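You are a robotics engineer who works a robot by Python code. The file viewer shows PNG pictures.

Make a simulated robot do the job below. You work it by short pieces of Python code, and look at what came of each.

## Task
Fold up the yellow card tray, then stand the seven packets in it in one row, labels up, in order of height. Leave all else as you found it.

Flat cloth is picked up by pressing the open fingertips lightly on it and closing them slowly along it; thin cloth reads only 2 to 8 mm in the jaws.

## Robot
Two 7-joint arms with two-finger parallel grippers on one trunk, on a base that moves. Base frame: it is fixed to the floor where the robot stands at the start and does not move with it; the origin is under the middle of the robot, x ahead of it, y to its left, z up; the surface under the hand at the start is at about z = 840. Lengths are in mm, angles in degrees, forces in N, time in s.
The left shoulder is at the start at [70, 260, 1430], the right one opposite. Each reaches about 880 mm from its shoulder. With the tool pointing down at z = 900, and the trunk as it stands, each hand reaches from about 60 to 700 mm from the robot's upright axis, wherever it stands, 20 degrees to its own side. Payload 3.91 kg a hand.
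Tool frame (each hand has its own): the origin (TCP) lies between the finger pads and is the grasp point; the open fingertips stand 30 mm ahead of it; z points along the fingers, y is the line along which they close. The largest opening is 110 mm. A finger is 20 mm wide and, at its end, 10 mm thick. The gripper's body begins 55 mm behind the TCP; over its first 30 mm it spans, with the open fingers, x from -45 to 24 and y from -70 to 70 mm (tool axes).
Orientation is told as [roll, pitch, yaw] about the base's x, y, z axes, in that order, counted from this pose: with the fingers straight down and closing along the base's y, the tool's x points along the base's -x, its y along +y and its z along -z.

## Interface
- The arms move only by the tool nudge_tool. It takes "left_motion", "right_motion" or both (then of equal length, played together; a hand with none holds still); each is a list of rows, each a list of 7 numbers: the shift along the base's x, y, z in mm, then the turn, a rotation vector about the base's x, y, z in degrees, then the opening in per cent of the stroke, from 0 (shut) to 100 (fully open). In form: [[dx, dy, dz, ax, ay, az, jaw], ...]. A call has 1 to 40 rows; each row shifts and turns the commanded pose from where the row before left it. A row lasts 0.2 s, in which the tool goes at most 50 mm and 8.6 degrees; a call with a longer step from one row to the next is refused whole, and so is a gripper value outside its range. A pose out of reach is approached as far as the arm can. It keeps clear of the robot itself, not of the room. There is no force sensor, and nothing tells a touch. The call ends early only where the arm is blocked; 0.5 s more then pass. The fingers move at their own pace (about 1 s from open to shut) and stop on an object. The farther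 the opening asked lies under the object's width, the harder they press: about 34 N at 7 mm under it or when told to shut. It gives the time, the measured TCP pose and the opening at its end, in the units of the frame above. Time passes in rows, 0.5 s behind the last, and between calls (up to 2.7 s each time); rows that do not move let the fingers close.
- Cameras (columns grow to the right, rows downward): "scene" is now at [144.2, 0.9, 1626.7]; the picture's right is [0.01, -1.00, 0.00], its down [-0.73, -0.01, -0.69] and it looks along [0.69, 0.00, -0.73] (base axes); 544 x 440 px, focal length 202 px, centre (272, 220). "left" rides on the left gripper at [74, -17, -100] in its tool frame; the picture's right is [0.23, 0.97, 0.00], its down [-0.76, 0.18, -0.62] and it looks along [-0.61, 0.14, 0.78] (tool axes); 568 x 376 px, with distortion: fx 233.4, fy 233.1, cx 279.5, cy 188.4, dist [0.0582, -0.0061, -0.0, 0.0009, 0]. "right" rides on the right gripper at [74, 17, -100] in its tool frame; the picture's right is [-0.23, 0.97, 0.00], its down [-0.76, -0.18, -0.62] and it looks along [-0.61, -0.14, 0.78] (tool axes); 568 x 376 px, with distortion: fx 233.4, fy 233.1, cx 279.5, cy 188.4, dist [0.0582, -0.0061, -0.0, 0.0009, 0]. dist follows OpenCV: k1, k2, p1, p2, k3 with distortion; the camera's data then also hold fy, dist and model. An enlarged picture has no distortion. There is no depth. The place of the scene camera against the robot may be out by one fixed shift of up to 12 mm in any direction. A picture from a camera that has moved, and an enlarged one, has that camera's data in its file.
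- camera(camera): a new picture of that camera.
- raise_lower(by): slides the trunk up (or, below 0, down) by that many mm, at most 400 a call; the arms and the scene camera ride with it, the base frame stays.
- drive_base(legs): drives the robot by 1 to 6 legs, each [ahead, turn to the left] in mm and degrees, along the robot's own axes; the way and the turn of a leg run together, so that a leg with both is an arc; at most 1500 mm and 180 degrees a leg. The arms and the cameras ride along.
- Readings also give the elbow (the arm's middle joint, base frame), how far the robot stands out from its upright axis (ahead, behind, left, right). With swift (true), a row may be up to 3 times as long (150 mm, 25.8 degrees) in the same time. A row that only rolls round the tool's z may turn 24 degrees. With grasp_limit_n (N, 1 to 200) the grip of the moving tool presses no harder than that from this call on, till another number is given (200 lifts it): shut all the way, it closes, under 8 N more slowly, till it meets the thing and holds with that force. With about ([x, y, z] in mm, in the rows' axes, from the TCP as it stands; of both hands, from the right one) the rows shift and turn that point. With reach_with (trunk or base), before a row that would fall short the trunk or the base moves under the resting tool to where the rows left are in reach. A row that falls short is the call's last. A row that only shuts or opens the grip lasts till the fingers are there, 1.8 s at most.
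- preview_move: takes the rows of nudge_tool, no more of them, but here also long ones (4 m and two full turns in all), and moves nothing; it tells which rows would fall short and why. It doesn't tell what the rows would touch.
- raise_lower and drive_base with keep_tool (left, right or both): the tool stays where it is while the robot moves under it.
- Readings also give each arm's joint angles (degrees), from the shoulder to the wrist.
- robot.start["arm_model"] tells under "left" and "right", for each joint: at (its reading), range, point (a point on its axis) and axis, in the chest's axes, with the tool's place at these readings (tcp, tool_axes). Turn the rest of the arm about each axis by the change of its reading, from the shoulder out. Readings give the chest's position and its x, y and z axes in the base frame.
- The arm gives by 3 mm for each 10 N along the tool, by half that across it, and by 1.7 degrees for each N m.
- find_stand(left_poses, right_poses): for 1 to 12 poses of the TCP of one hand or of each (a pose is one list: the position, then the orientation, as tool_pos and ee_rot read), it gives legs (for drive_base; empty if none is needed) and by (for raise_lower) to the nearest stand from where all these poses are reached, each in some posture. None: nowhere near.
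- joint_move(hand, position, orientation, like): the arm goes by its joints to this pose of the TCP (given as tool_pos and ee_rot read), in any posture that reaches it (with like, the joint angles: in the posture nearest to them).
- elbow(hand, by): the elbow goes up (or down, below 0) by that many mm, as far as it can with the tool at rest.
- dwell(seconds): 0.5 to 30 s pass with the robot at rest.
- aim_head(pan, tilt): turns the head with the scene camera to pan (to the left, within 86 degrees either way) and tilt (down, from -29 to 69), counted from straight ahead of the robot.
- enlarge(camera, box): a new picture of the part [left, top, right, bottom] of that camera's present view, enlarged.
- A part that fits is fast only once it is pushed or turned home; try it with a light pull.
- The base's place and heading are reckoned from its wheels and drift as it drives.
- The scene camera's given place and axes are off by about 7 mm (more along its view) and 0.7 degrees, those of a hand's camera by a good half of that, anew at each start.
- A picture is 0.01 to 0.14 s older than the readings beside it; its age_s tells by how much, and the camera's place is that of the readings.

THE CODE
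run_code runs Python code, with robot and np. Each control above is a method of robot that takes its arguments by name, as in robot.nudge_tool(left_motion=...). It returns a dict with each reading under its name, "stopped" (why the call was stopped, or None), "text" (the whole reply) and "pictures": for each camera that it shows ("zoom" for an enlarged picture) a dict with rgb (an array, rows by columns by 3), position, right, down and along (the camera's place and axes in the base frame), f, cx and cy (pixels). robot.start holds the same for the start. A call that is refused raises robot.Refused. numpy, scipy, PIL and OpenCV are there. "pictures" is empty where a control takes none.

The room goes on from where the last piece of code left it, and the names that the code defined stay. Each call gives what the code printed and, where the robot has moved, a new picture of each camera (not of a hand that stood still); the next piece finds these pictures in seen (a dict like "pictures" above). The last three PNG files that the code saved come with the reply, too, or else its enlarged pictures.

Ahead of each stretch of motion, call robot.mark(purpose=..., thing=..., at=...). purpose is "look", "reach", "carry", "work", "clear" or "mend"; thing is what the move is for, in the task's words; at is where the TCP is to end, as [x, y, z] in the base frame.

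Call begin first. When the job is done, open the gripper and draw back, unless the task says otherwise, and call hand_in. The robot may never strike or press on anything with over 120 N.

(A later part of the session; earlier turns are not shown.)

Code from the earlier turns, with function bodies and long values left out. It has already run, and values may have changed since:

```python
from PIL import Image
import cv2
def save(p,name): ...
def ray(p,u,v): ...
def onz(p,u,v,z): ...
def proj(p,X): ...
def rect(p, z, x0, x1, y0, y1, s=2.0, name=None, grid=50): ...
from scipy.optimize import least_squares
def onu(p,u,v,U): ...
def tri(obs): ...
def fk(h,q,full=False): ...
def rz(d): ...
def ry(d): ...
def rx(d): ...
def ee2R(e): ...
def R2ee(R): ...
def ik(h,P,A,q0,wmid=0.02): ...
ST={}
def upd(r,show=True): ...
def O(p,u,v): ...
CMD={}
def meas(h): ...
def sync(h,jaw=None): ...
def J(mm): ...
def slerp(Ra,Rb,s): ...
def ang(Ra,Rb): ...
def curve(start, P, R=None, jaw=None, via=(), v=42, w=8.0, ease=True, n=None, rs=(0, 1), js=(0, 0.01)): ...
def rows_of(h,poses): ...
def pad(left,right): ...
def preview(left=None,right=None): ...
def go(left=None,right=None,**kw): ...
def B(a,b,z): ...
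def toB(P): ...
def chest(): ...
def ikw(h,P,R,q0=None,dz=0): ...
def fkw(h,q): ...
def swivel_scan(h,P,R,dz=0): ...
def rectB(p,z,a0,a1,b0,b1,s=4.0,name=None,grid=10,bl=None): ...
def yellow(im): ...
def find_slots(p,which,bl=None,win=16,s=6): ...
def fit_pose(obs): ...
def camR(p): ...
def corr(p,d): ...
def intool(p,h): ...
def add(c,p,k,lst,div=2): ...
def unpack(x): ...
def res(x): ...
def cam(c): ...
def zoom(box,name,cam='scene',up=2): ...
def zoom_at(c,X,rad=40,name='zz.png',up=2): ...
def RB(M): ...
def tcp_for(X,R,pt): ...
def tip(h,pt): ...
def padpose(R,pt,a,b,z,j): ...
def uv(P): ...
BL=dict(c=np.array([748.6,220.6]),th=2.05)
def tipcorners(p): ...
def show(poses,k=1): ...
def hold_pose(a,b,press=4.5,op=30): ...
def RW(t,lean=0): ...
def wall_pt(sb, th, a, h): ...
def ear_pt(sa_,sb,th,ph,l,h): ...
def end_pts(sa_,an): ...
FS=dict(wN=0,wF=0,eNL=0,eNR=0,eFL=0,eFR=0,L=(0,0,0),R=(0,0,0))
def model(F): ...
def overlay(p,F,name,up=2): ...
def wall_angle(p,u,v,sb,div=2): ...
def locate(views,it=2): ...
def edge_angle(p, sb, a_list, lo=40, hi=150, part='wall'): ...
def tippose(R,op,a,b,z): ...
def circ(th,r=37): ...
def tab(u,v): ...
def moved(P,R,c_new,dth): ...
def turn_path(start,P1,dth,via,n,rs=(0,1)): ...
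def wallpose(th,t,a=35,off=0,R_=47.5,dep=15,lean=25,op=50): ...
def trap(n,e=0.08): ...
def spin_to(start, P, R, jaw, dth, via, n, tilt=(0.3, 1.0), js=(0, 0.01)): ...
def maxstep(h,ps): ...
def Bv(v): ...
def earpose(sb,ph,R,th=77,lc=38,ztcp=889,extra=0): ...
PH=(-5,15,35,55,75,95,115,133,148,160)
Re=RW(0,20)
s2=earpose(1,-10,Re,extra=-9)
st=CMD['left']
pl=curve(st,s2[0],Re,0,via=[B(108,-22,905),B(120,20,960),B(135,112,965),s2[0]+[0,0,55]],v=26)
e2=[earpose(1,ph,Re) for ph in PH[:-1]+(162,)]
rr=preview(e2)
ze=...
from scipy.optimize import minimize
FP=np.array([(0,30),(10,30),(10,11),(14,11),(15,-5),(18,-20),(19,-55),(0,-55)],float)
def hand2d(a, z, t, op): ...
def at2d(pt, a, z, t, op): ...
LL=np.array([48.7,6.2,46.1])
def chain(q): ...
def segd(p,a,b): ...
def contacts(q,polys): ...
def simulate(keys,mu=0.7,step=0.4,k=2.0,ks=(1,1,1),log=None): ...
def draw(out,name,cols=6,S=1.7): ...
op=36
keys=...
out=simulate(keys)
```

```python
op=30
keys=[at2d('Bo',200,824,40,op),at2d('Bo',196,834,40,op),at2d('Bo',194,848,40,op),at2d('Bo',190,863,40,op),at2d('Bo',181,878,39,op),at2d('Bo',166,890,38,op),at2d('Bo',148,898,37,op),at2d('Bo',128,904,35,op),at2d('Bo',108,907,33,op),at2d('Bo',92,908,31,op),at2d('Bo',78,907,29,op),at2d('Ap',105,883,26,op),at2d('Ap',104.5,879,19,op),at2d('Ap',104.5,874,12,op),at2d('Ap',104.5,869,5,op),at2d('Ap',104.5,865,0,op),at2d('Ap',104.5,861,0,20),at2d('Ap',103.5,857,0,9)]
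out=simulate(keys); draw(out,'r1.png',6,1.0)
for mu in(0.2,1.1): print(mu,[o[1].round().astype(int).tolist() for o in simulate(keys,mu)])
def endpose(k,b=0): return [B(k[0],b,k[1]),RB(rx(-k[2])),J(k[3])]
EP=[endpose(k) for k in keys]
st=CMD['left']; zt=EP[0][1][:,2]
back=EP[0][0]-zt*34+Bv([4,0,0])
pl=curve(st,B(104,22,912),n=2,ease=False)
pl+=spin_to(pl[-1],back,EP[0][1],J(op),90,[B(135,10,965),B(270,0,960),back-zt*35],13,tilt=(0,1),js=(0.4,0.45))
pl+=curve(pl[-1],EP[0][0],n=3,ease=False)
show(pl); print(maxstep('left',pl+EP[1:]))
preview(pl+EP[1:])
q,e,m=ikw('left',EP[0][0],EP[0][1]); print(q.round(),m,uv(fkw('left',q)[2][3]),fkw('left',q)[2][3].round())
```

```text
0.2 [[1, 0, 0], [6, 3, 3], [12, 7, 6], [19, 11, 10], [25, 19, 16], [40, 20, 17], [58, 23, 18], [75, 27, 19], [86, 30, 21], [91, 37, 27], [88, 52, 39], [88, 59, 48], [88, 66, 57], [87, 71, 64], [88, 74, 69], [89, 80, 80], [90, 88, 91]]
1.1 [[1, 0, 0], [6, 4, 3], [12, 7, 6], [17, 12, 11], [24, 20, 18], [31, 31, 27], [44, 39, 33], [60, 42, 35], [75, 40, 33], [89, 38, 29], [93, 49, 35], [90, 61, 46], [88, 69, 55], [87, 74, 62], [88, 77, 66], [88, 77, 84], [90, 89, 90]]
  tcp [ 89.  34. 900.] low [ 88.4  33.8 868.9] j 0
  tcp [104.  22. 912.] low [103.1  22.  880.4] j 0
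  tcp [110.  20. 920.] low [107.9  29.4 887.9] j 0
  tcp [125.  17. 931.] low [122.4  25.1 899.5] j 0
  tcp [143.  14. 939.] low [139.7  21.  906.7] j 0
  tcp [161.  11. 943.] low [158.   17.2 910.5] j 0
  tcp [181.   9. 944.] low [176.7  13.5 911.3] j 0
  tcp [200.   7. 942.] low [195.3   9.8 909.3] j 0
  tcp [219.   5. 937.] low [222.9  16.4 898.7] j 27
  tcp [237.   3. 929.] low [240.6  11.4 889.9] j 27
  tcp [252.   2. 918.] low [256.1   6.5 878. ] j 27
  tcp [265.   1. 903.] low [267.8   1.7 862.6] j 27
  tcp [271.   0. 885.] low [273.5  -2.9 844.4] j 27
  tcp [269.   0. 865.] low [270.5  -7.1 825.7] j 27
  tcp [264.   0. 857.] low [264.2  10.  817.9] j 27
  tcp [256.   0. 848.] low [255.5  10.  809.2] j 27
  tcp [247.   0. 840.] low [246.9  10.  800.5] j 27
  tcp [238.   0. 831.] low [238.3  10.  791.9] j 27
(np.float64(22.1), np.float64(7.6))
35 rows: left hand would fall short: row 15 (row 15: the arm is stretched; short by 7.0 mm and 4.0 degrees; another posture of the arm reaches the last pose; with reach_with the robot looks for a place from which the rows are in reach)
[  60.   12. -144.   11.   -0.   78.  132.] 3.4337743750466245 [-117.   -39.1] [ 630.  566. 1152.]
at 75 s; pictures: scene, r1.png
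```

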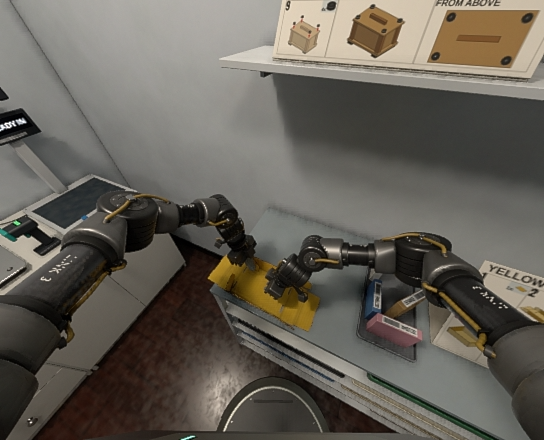

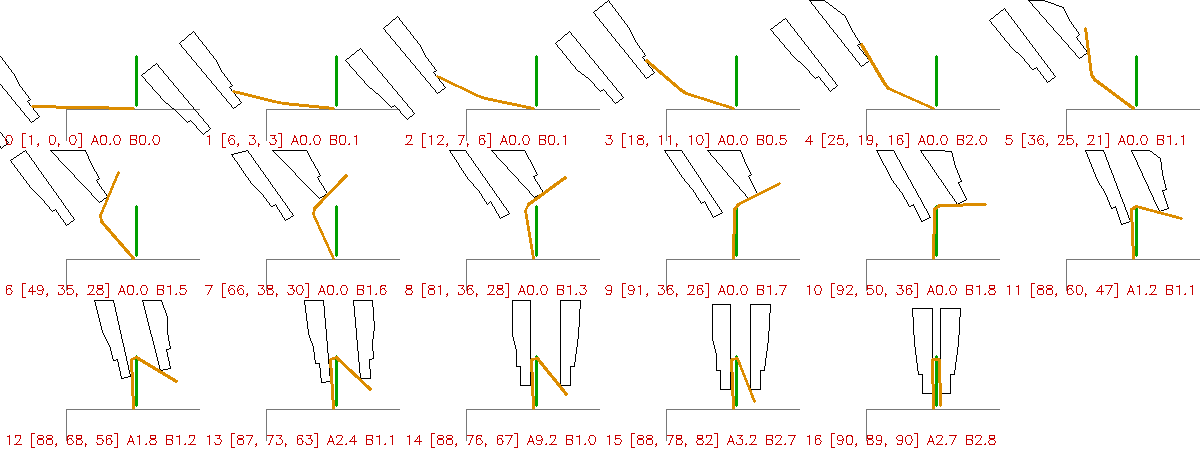

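```python
def endpose(k,lean=0,b=0):
    Ra=RB(rx(-k[2])); R=RB(rx(-k[2])@ry(-lean)); tc=B(k[0],b,k[1])+30*Ra[:,2]
    return [tc-30*R[:,2],R,J(k[3])]
def endpath(l0=16,b0=-6):
    return [endpose(k,l0*np.clip(1-(i-2)/7,0,1),b0*np.clip(1-(i-2)/7,0,1)) for i,k in enumerate(keys)]
EP=endpath()
st=CMD['left']; zt=RB(rx(-40))[:,2]
back=EP[0][0]-zt*30+Bv([4,0,0])
pl=curve(st,B(104,22,912),n=2,ease=False)
pl+=spin_to(pl[-1],back,EP[0][1],J(op),90,[B(135,10,965),B(265,-10,960),back-zt*30],14,tilt=(0,1),js=(0.4,0.45))
pl+=curve(pl[-1],EP[0][0],n=3,ease=False)
print(maxstep('left',pl+EP[1:]))
rr=preview(pl+EP[1:])
q=np.array(ST['left_joint angles'])
for p in (pl+EP[1:])[::3]:
    q,e,m=ikw('left',p[0],p[1],q); print(q.round(),round(e,1),round(m))
```

```text
(np.float64(22.1), np.float64(7.31))
36 rows: every row is in reach
[  75.   15. -106.   65.  -57.   13.   25.] 0.0 27
[  76.   24. -103.   72.  -55.   16.   34.] 0.0 29
[ 74.  33. -99.  72. -53.  21.  47.] 0.0 31
[ 70.  37. -96.  65. -51.  28.  59.] 0.0 33
[ 66.  34. -97.  50. -50.  36.  71.] 0.0 34
[  63.   28. -103.   36.  -46.   47.   87.] 0.0 34
[  60.   26. -100.   36.  -45.   44.   86.] 0.0 34
[ 63.  30. -96.  47. -50.  37.  89.] 0.0 34
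[ 69.  30. -99.  60. -54.  30.  98.] 0.0 30
[  74.   25. -103.   68.  -57.   23.  108.] 0.0 27
[  75.   22. -103.   76.  -59.    7.  118.] 0.0 25
[  77.   13. -110.   78.  -65.   -8.  130.] 0.0 19
at 75 s; pictures: scene
```

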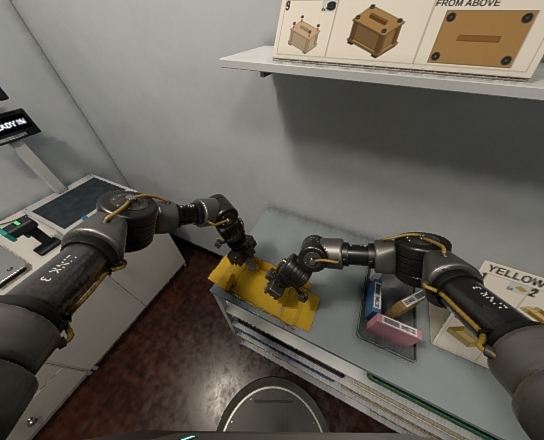

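```python
robot.mark(purpose='reach',thing='yellow card tray, first end flap',at=EP[0][0].tolist())
r=go(pl)
FS.update(wN=73,eNL=80,eFL=82,wF=75)
locate([('right',[(-1,1),(-1,-1)]),('scene',[(1,1)])])
ze=zoom([175,225,335,355],'z2.png'); overlay(ze,FS,'z2.png'); overlay(cam('left'),FS,'z1.png')
za=zoom_at('left',[tip('left',[0,-25,20])],35,'z3.png')
print(toB(tip('left',[0,-25,30])))
```

```text
t 79.4 stopped None
  left [826.8 528.5 829.1] [-41.3 -12.3 -10.4] 30.0 [59, 24, -95, 30, -52, 43, 79]
  right [752.5 268.4 874.9] [ -0.2 -25.4  70.3] 11.5 [62, 14, -98, 89, -45, -28, 85]
  chest [279.2, 212.9, 1358.9] [280.1, 213.4, 5.3]
  err left [-0.4  0.  -0.9] [-0.2 -0.1 -0. ]
  err right [ 2.9 -1.   8. ] [ 0.3 -0.3 -0.1]
   slot -1 1 [-95.9  34.6   5.   28.2]
   slot 1 1 [95.8 36.3  5.  28.2]
  pose [756.7 301.2] -21.37 scale 0.995
   slot -1 1 [-95.8  34.7   5.   28.2]
   slot 1 1 [95.8 34.7  5.  28.2]
  pose [756.7 301.2] -21.39 scale 0.995
[199.55115644  -9.0034988  823.20071381]
at 79 s; pictures: scene, left, z2.png, z1.png, z3.png
```

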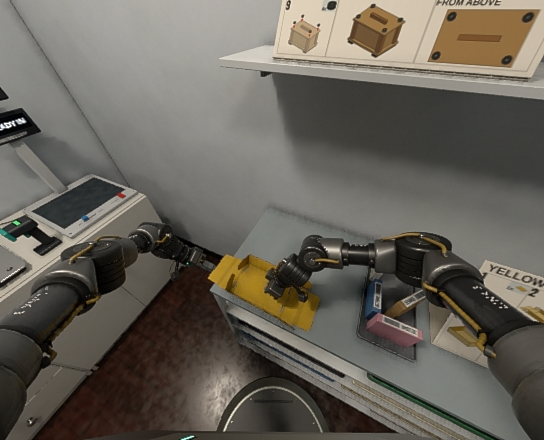

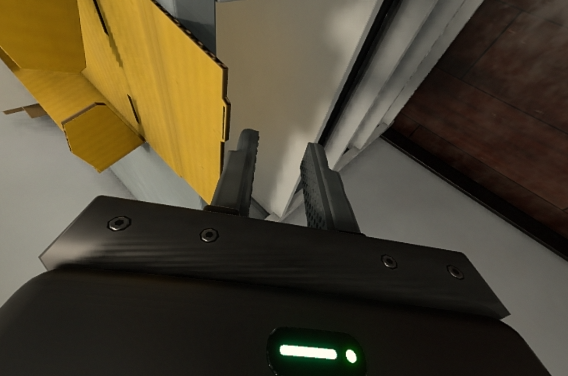

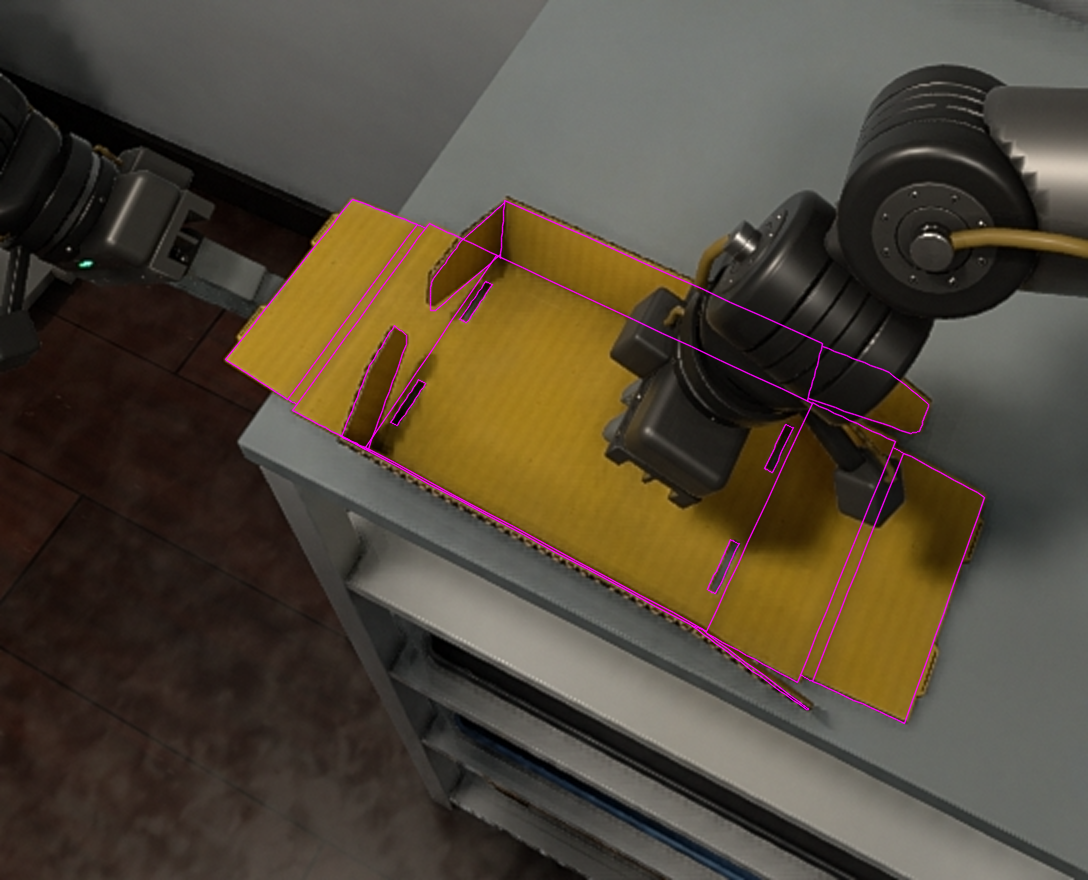

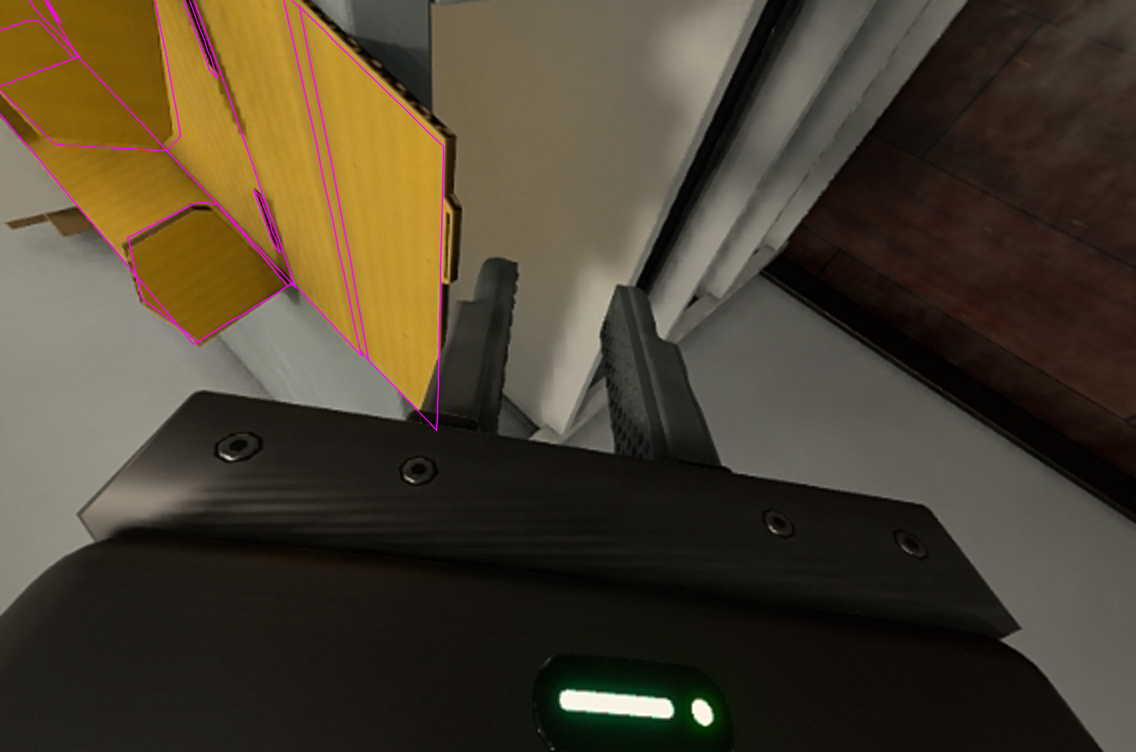

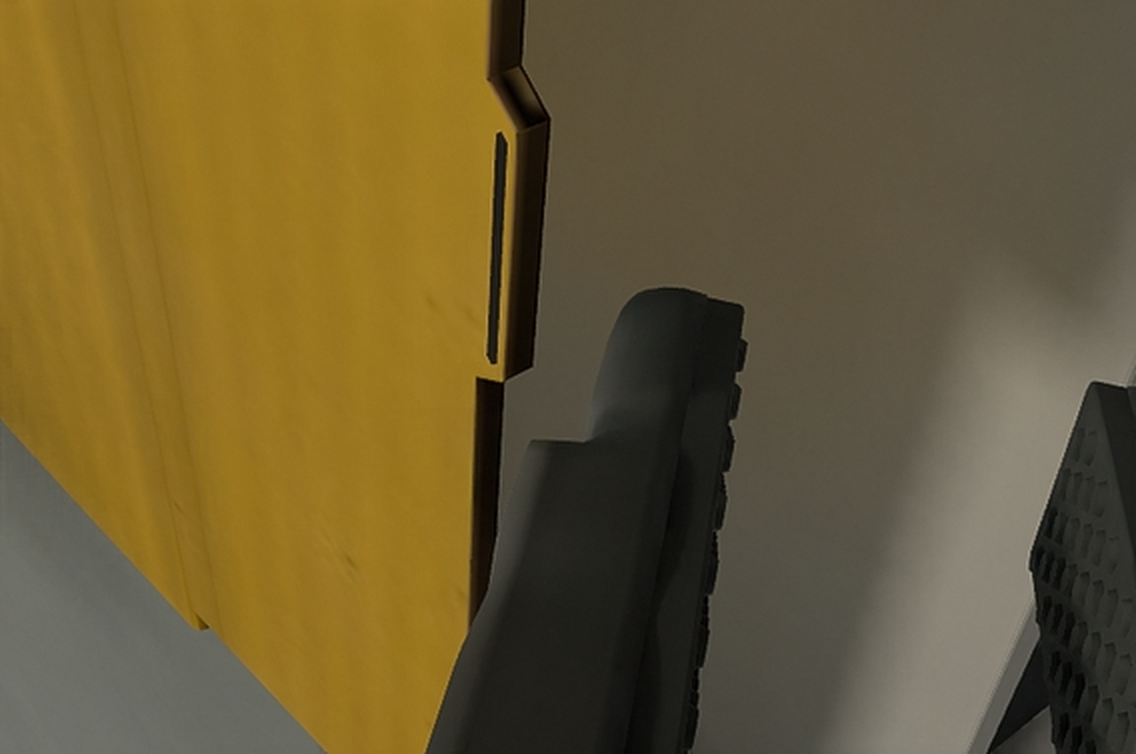

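```python
BL.update(c=np.array([756.2,301.3]),th=-21.0)
EP=endpath()
robot.mark(purpose='work',thing='yellow card tray, first end wall',at=EP[-1][0].tolist())
r=go(EP[1:10])
FS.update(L=(85,33,25),eNL=86,eFL=86)
ze=zoom([175,225,335,355],'z2.png'); overlay(ze,FS,'z2.png'); overlay(cam('left'),FS,'z1.png')
```

```text
t 81.7 stopped None
  left [803.  424.  918.7] [-31.    0.1 -21. ] 29.5 [66, 24, -84, 62, -71, 14, 99]
  right [752.5 268.4 874.9] [ -0.2 -25.3  70.3] 11.5 [62, 14, -98, 89, -45, -28, 85]
  chest [279.4, 214.5, 1359.1] [280.1, 213.4, 5.3]
  err left [ 0.6  2.4 -2.1] [0.  0.1 0. ]
  err right [ 2.9 -1.   8. ] [ 0.2 -0.3 -0.1]
at 82 s; pictures: scene, left, z2.png, z1.png
```

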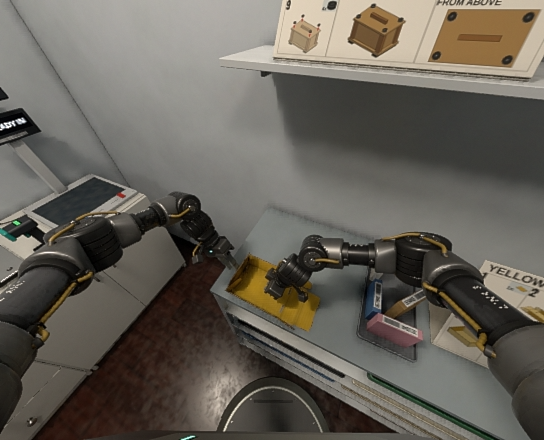

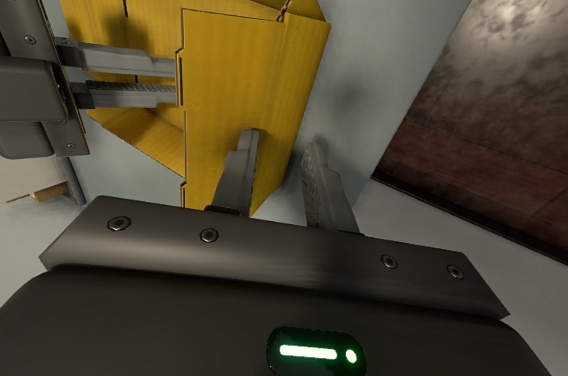

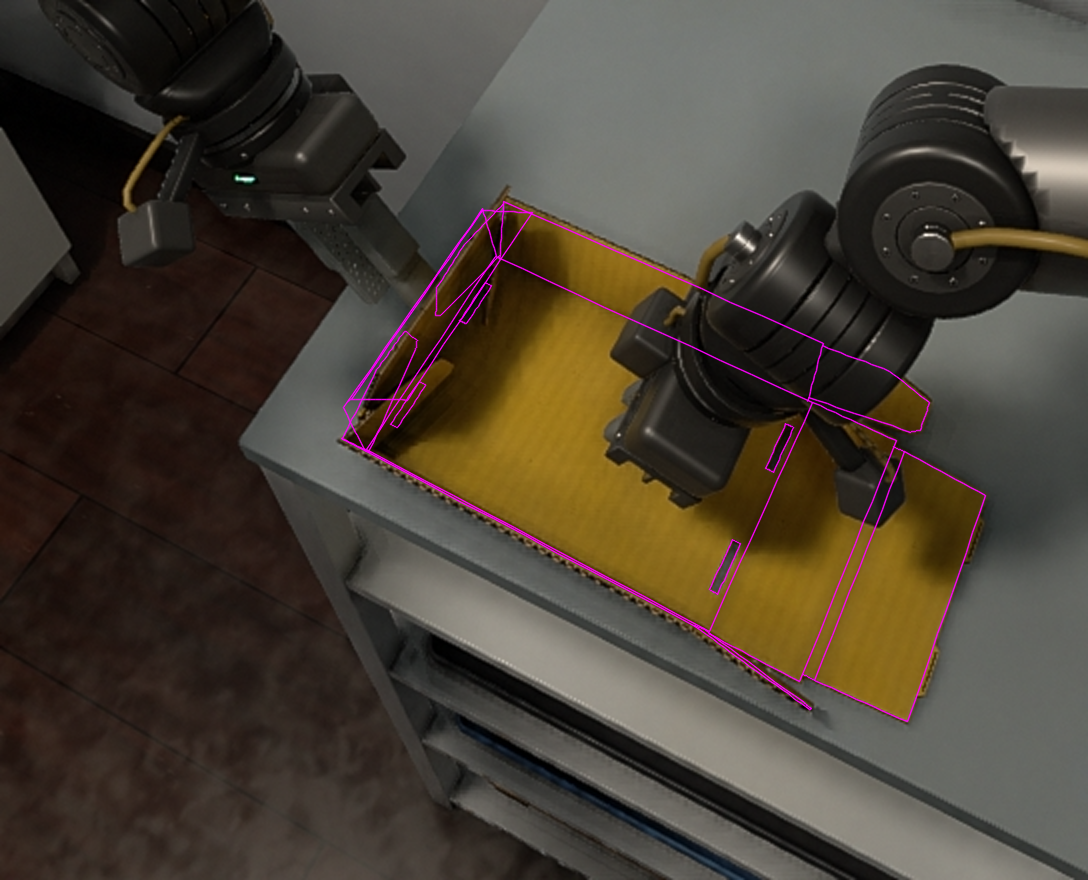

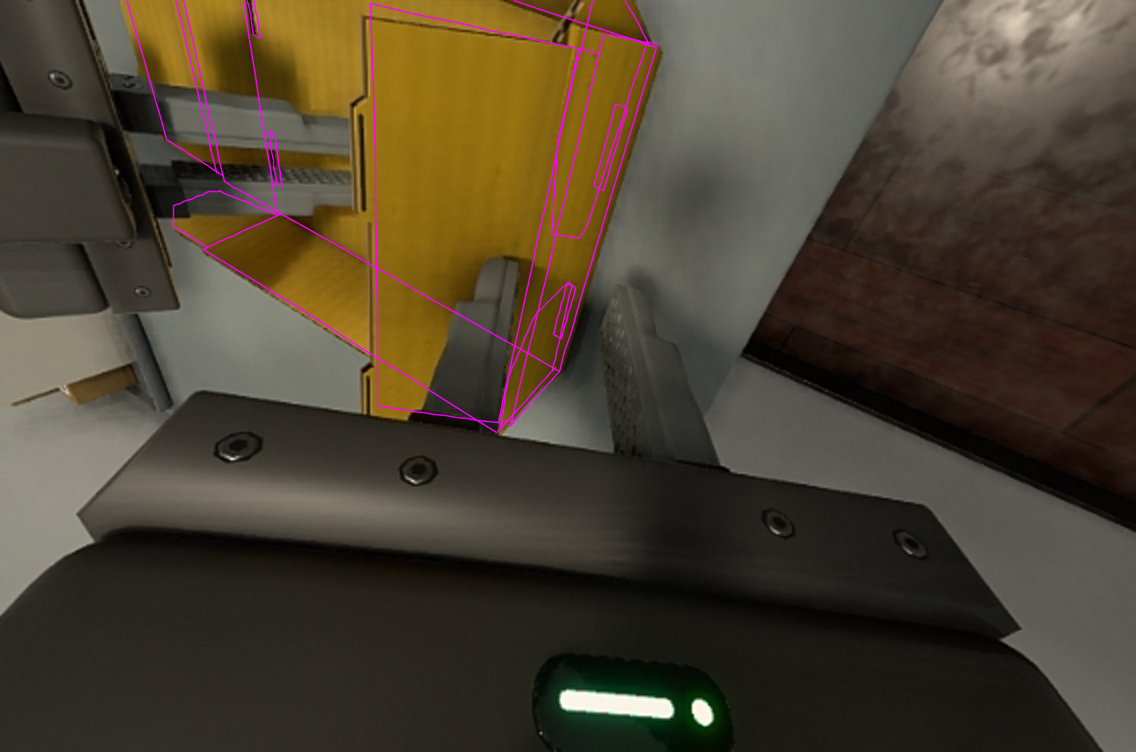

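```python
ze=zoom_at('scene',[B(95,-70,860),B(95,70,860)],45,'z2.png')
zl_=zoom([150,0,350,130],'z1.png','left')
FS.update(L=(94,15,12),eNL=108,eFL=108,wN=72,wF=72)
overlay(ze,FS,'z3.png')
```

```text
at 82 s; pictures: z2.png, z1.png, z3.png
```

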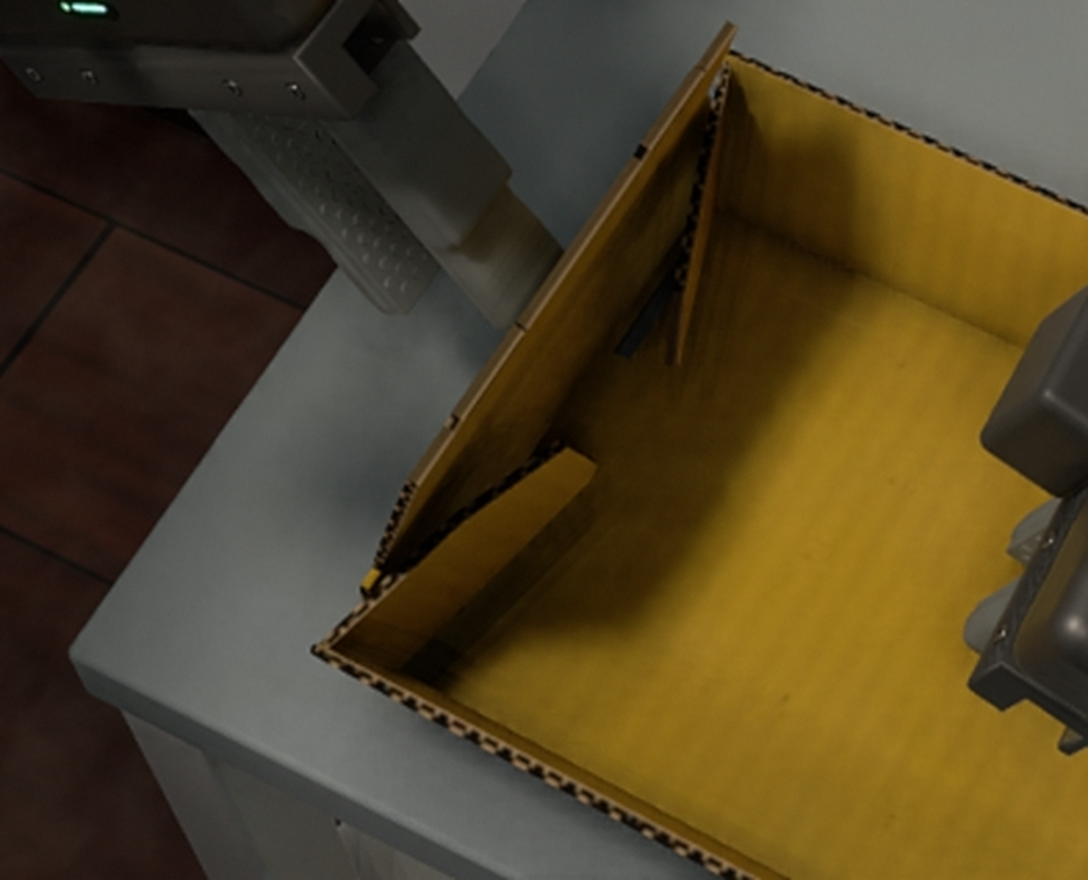

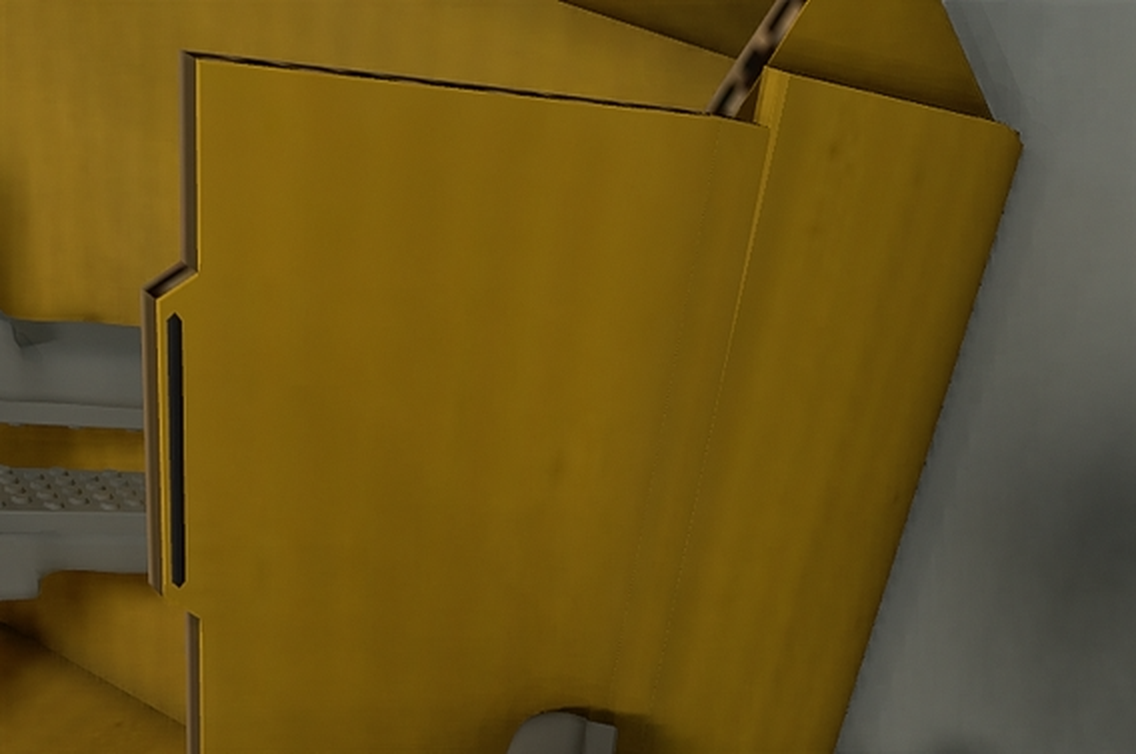

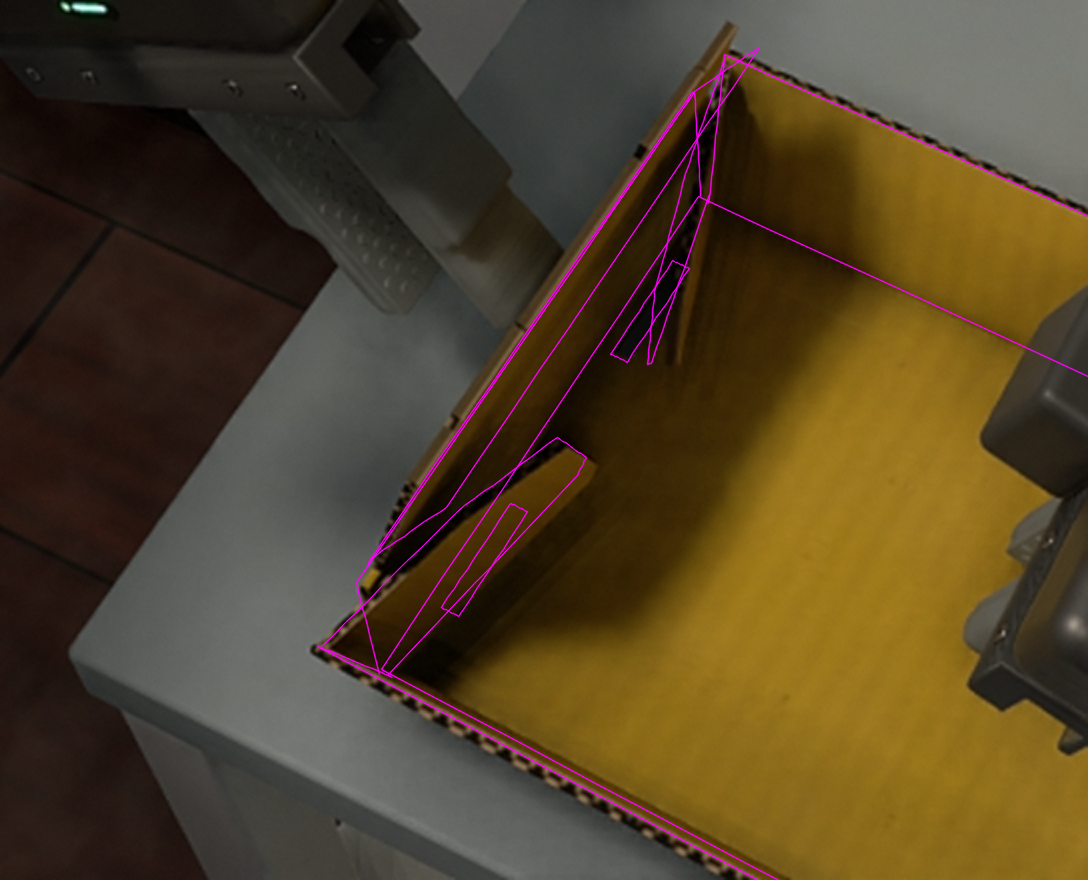

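```python
for k,o in dict(tipN=[O(zl_,190,55),O(ze,408,483)],outN=[O(zl_,772,68),O(ze,370,580)],tabN=[O(zl_,150,292),O(ze,452,422)],tabN2=[O(zl_,155,590),O(ze,521,325)]).items():
    X,e=tri(o); print(k,toB(X).round(1),e)
print(toB(tip('left',[0,-25,30])))
def fit_ear(p,uvs,sb,sa_=1,x0=(72,110),div=2):
    def f(x): return np.concatenate([proj(p,B(*ear_pt(sa_,sb,x[0],x[1],l,h)))-np.array([u,v])/div for l,h,u,v in uvs])
    r=least_squares(f,x0); return r.x.round(1),np.abs(r.fun).max().round(1)
print(fit_ear(ze,[(0,45.3,318,650),(61.8,29.6,563,442),(61.8,7,598,465)],-1),fit_ear(ze,[(0,45.3,727,62),(61.8,7,678,363)],1))
```

```text
tipN [ 81.6 -60.2 938.8] [0.4, 0.4]
outN [ 97.2 -66.2 889.5] [1.0, 1.0]
tabN [ 80.3 -45.9 941.3] [0.7, 0.7]
tabN2 [ 79.7 -22.7 941.5] [0.1, 0.1]
[ 9.44416136e+01 -3.02591837e-01  9.05860952e+02]
(array([ 71.7, 110.4]), np.float64(2.6)) (array([ 70.7, 114.4]), np.float64(1.7))
at 82 s; pictures: none, as the robot has not moved
```

```python
import inspect
def simulate(keys,mu=0.7,step=0.4,q0=(0,0,0),My=55,kh=0.5,k0=8):
    q=np.array(q0,float); qm=np.maximum(q,0.1); out=[]
    prev=hand2d(*keys[0])
    for ki,(ka,kb) in enumerate(zip(keys[:-1],keys[1:])):
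        n=max(1,int(np.abs(kb-ka).max()/step))
        for s in np.linspace(0,1,n+1)[1:]:
            kk=ka+(kb-ka)*s; polys=hand2d(*kk); C=contacts(q,prev); dv=[(polys[i]-prev[i])[:2].mean(0) for i in(0,1)]
            N0,d0=chain(q); Me=np.minimum(k0*qm,My+kh*qm); qp=0.52*np.maximum(0,qm-7); K=Me/(qm-qp)
            def jac(i,s_):
                p=N0[i]+(N0[i+1]-N0[i])*s_; Jm=np.zeros((2,3))
                for j in range(i+1): r=p-N0[j]; Jm[:,j]=np.array([-r[1],r[0]])*np.pi/180
                return Jm
            rowsn=[]
            for kf,pf,i,s_,nrm,ds in C:
                Jm=jac(i,s_); tg=np.array([-nrm[1],nrm[0]]); rowsn.append((nrm@Jm,ds-nrm@dv[kf]-1.0,tg@Jm,-tg@dv[kf],mu*40*max(0,1-ds),40))
            ea=np.array([99.5+max(-15,min(6.5,(90-q[0])*(0.85 if q[0]<90 else 2.2))),893.8])
            for i in(1,2):
                ds,s_,v=segd(ea,N0[i],N0[i+1]); nr=np.array([d0[i][1],-d0[i][0]])
                if 0<s_<1 and q[:i+1].sum()>120 and ds<8: rowsn.append((nr@jac(i,s_),-(v@nr)-1,np.zeros(3),0,0,0.25))
            if q.sum()>200: rowsn.append((jac(2,1.07)[1],(N0[2]+d0[2]*49.3)[1]-843,np.zeros(3),0,0,1.0))
            c=np.pi/180
            def E(dq):
                x=q+dq; e=0.5*(K*(x-qp)**2).sum()*c; g=K*(x-qp)*c
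                for lim,i in((89,0),(125,1),(125,2)):
                    if x[i]>lim: e+=0.5*14*(x[i]-lim)**2*c; g[i]+=14*(x[i]-lim)*c
                for jn,gap,jt,sl,f,kc in rowsn:
                    p=gap+jn@dq
                    if p<0: e+=0.5*kc*p*p; g=g+kc*p*jn
                    if f>0: u=sl+jt@dq; w=np.sqrt(u*u+0.03**2); e+=f*w; g=g+f*u/w*jt
                return e+0.5*0.1*dq@dq,g+0.1*dq
            q=q+minimize(E,np.zeros(3),jac=True,method='BFGS',options=dict(gtol=1e-3)).x
            qm=np.maximum(qm,q); prev=polys
        Fa=[sum(40*max(0,1-c_[5]) for c_ in contacts(q,prev) if c_[0]==f) for f in(0,1)]
        out.append((kk.copy(),q.copy(),Fa))
    return out
print([o[1].round().astype(int).tolist() for o in simulate(keys[:10])])
op=32
k2=[keys[9],at2d('Bo',92,918,31,op),at2d('Bo',88,928,31,op),at2d('Bo',79,925,31,op),at2d('Bo',72,919,30,op),at2d('Bo',67,911,28,op),at2d('Ap',105.5,887,23,op),at2d('Ap',105,882,17,op),at2d('Ap',105,877,11,op),at2d('Ap',105,872,5,op),at2d('Ap',105,867,0,op),at2d('Ap',104.5,862,0,20),at2d('Ap',103.5,857,0,9)]
for mu in(0.2,0.7,1.1):
    out=simulate(keys[:9]+k2,mu)[8:]; print(mu,[o[1].round().astype(int).tolist() for o in out])
    if mu==0.7: draw(out,'r1.png',5,1.2)
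```

```text
[[1, 0, 0], [6, 3, 3], [15, 4, 4], [25, 5, 4], [24, 23, 11], [43, 19, 7], [62, 18, 6], [81, 16, 5], [93, 19, 7]]
0.2 [[109, -15, -27], [66, 1, 0], [72, 1, 1], [79, 1, 1], [85, 1, 0], [89, 0, 0], [87, 0, 0], [87, 0, 0], [87, 0, 0], [87, 0, 0], [88, 1, 0], [89, 1, 0], [90, 0, 0]]
0.7 [[93, 19, 7], [90, 18, 7], [88, 19, 7], [92, 24, 10], [92, 33, 14], [91, 43, 20], [88, 55, 27], [89, 65, 34], [87, 75, 41], [87, 80, 49], [88, 83, 56], [88, 80, 80], [90, 92, 87]]
1.1 [[93, 19, 6], [90, 18, 6], [89, 19, 7], [92, 24, 9], [92, 33, 14], [91, 43, 20], [88, 55, 27], [89, 65, 34], [91, 75, 39], [87, 82, 46], [88, 85, 53], [88, 80, 80], [90, 95, 84]]
at 82 s; pictures: r1.png
```

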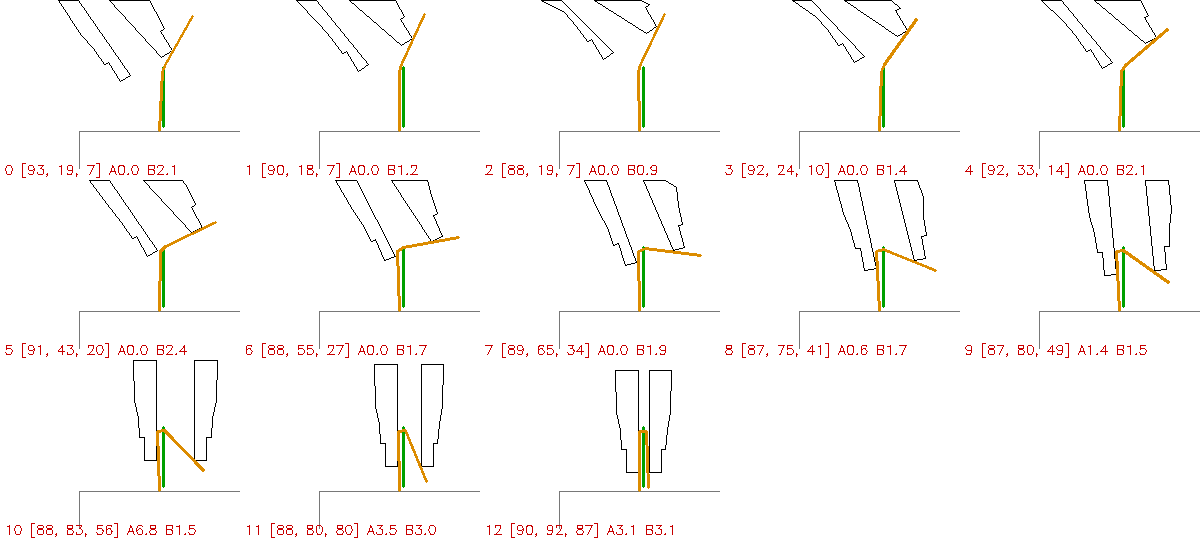

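```python
op=30
k2=[keys[9],at2d('Bo',91,918,31,op),at2d('Bo',86,928,31,op),at2d('Bo',78,926,31,op),at2d('Bo',72,920,30,op),at2d('Bo',68,912,28,op),at2d('Ap',105,888,23,op),at2d('Ap',105,882,17,op),at2d('Ap',105,877,11,op),at2d('Ap',105,872,5,op),at2d('Ap',105,867,0,op),at2d('Ap',104.5,862,0,20),at2d('Ap',103.5,857,0,9)]
EP2=[endpose(k) for k in k2]
r=go(EP2[1:8])
FS.update(L=(89,65,34),eNL=90,eFL=90,wN=74,wF=74)
ze=zoom_at('scene',[B(95,-70,860),B(95,70,860)],45,'z2.png'); overlay(ze,FS,'z3.png')
overlay(cam('left'),FS,'z1.png')
print(toB(tip('left',[0,15,30])))
```

```text
t 83.8 stopped None
  left [792.3 392.2 922.2] [-18.1  -0.3 -21. ] 31.3 [68, 22, -87, 74, -72, -2, 112]
  right [752.2 268.4 875. ] [ -0.6 -25.4  70.4] 11.5 [62, 14, -98, 89, -45, -28, 85]
  chest [278.4, 213.1, 1359.6] [280.1, 213.4, 5.3]
  err left [ 0.5 -1.9  7.1] [-1.1  0.1 -0. ]
  err right [ 2.6 -1.   8.1] [ 0.2 -0.6 -0.2]
[102.73698683   1.30031312 889.02483637]
at 84 s; pictures: scene, left, z2.png, z3.png, z1.png
```

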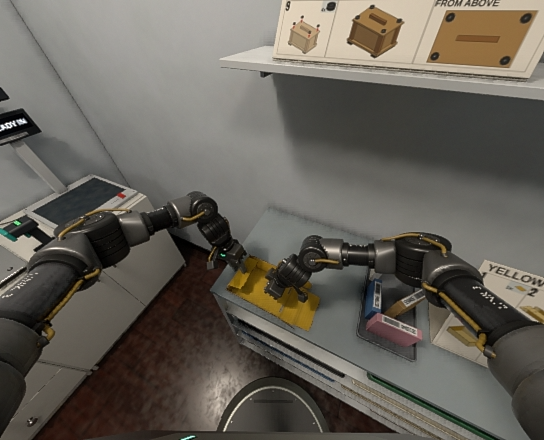

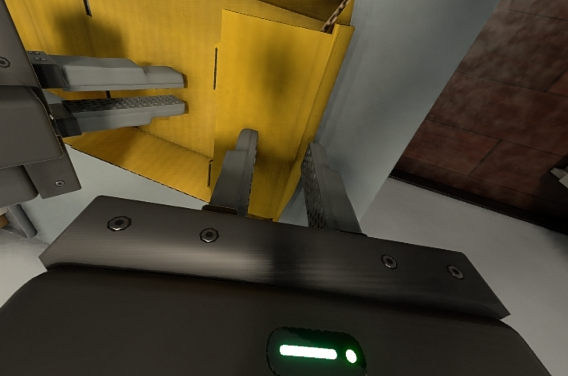

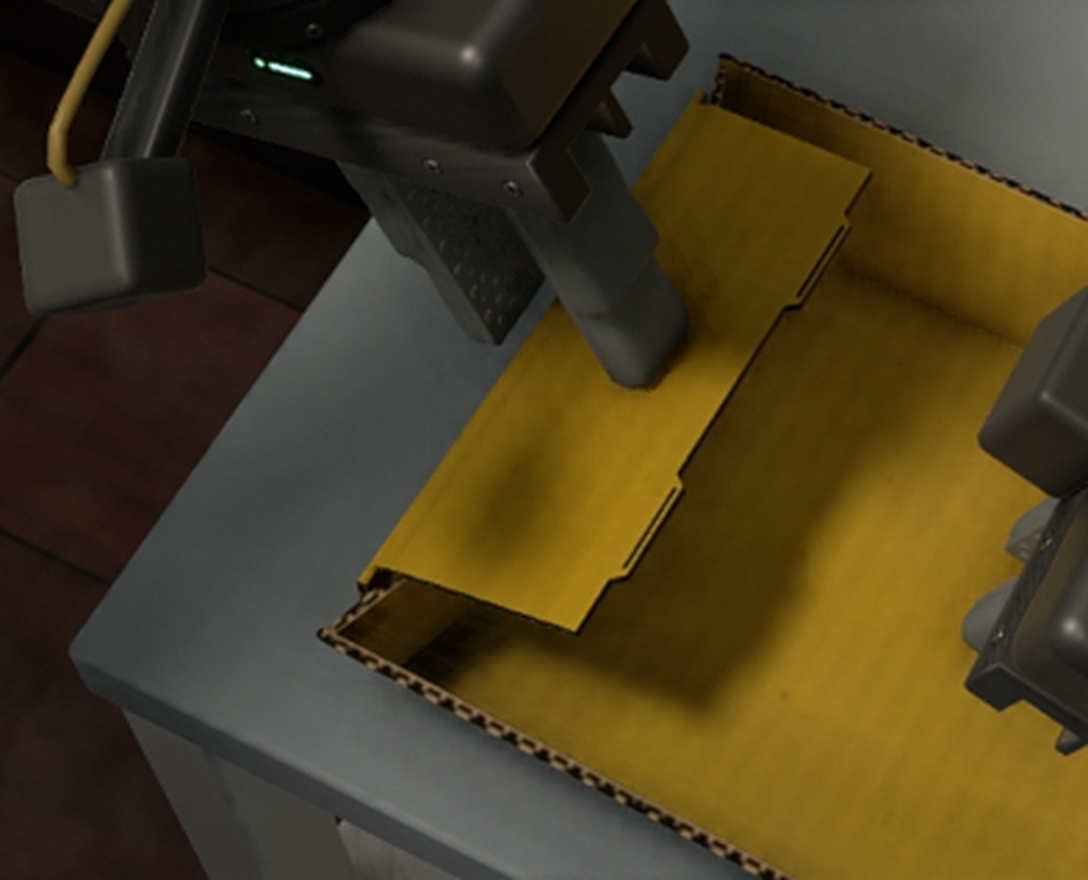

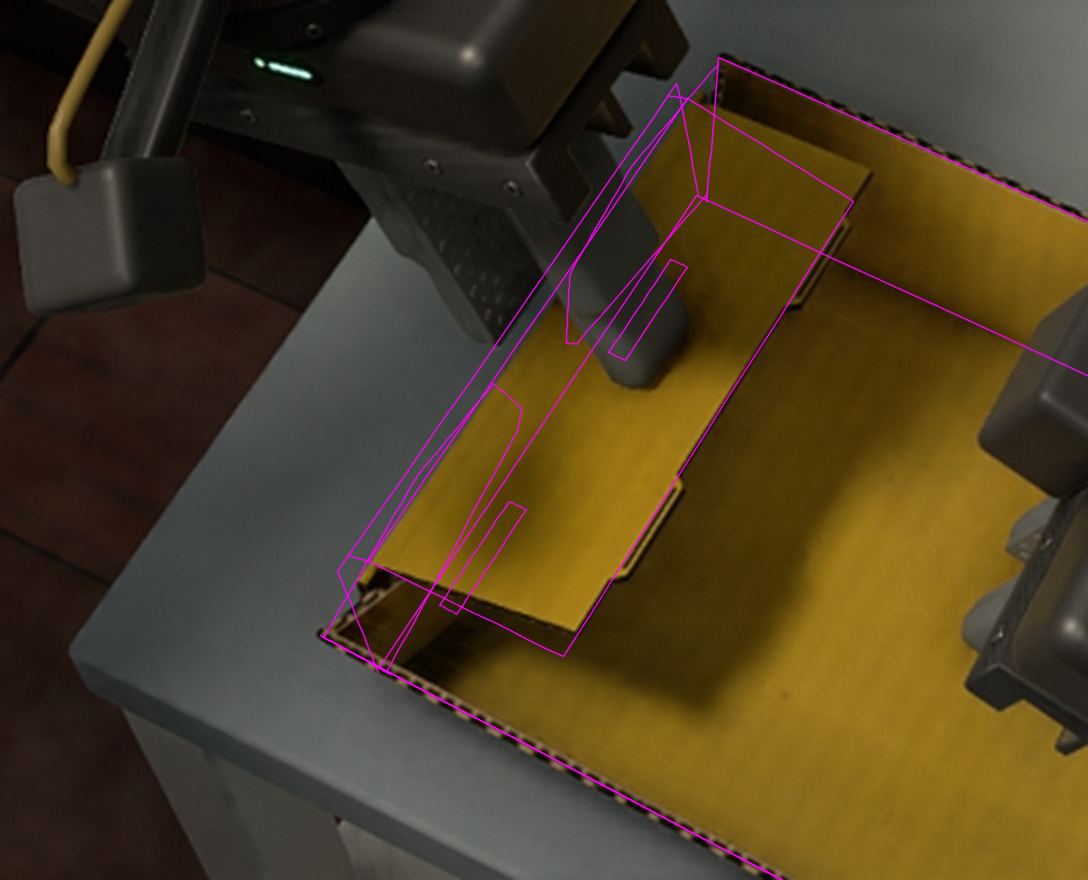

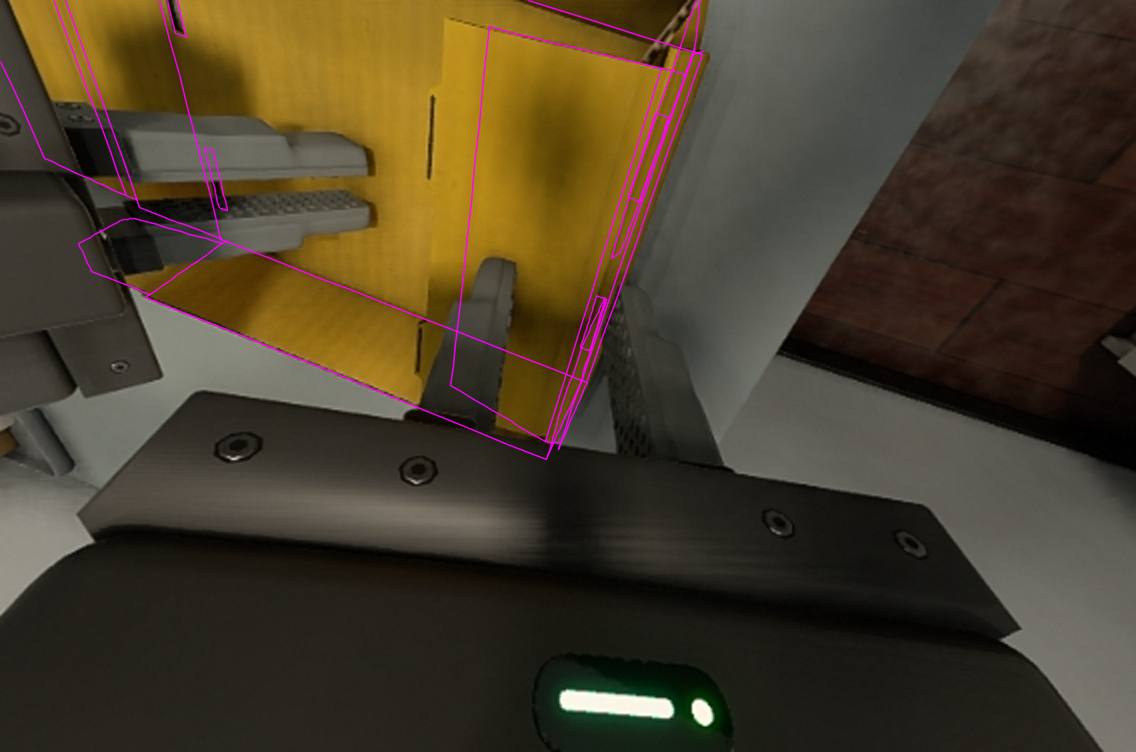

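```python
k3=[at2d('Ap',108,885,17,op),at2d('Ap',112,888.5,17,op),at2d('Ap',114,891,17,op)]
robot.mark(purpose='mend',thing='yellow card tray, first end wall',at=endpose(k3[-1])[0].tolist())
r=go([endpose(k) for k in k3])
FS.update(L=(85,55,30),eNL=85,eFL=85,wN=74,wF=74)
ze=zoom_at('scene',[B(95,-70,860),B(95,70,860)],45,'z2.png'); overlay(ze,FS,'z3.png')
zl_=zoom([190,0,400,139],'z1.png','left')
print(toB(tip('left',[0,15,30])))
```

```text
t 84.8 stopped None
  left [795.  400.4 925.3] [-17.5  -0.3 -20.9] 30.3 [68, 22, -86, 74, -72, -2, 112]
  right [752.3 268.4 874.9] [ -0.3 -25.4  70.4] 11.5 [62, 14, -98, 89, -45, -28, 85]
  chest [279.4, 213.1, 1360.0] [280.1, 213.4, 5.3]
  err left [-0.1 -2.1  1.2] [-0.6 -0.1  0.1]
  err right [ 2.7 -1.   8. ] [ 0.3 -0.4 -0.1]
[1.11707372e+02 8.72859250e-01 8.92178359e+02]
at 85 s; pictures: scene, left, z2.png, z3.png, z1.png
```

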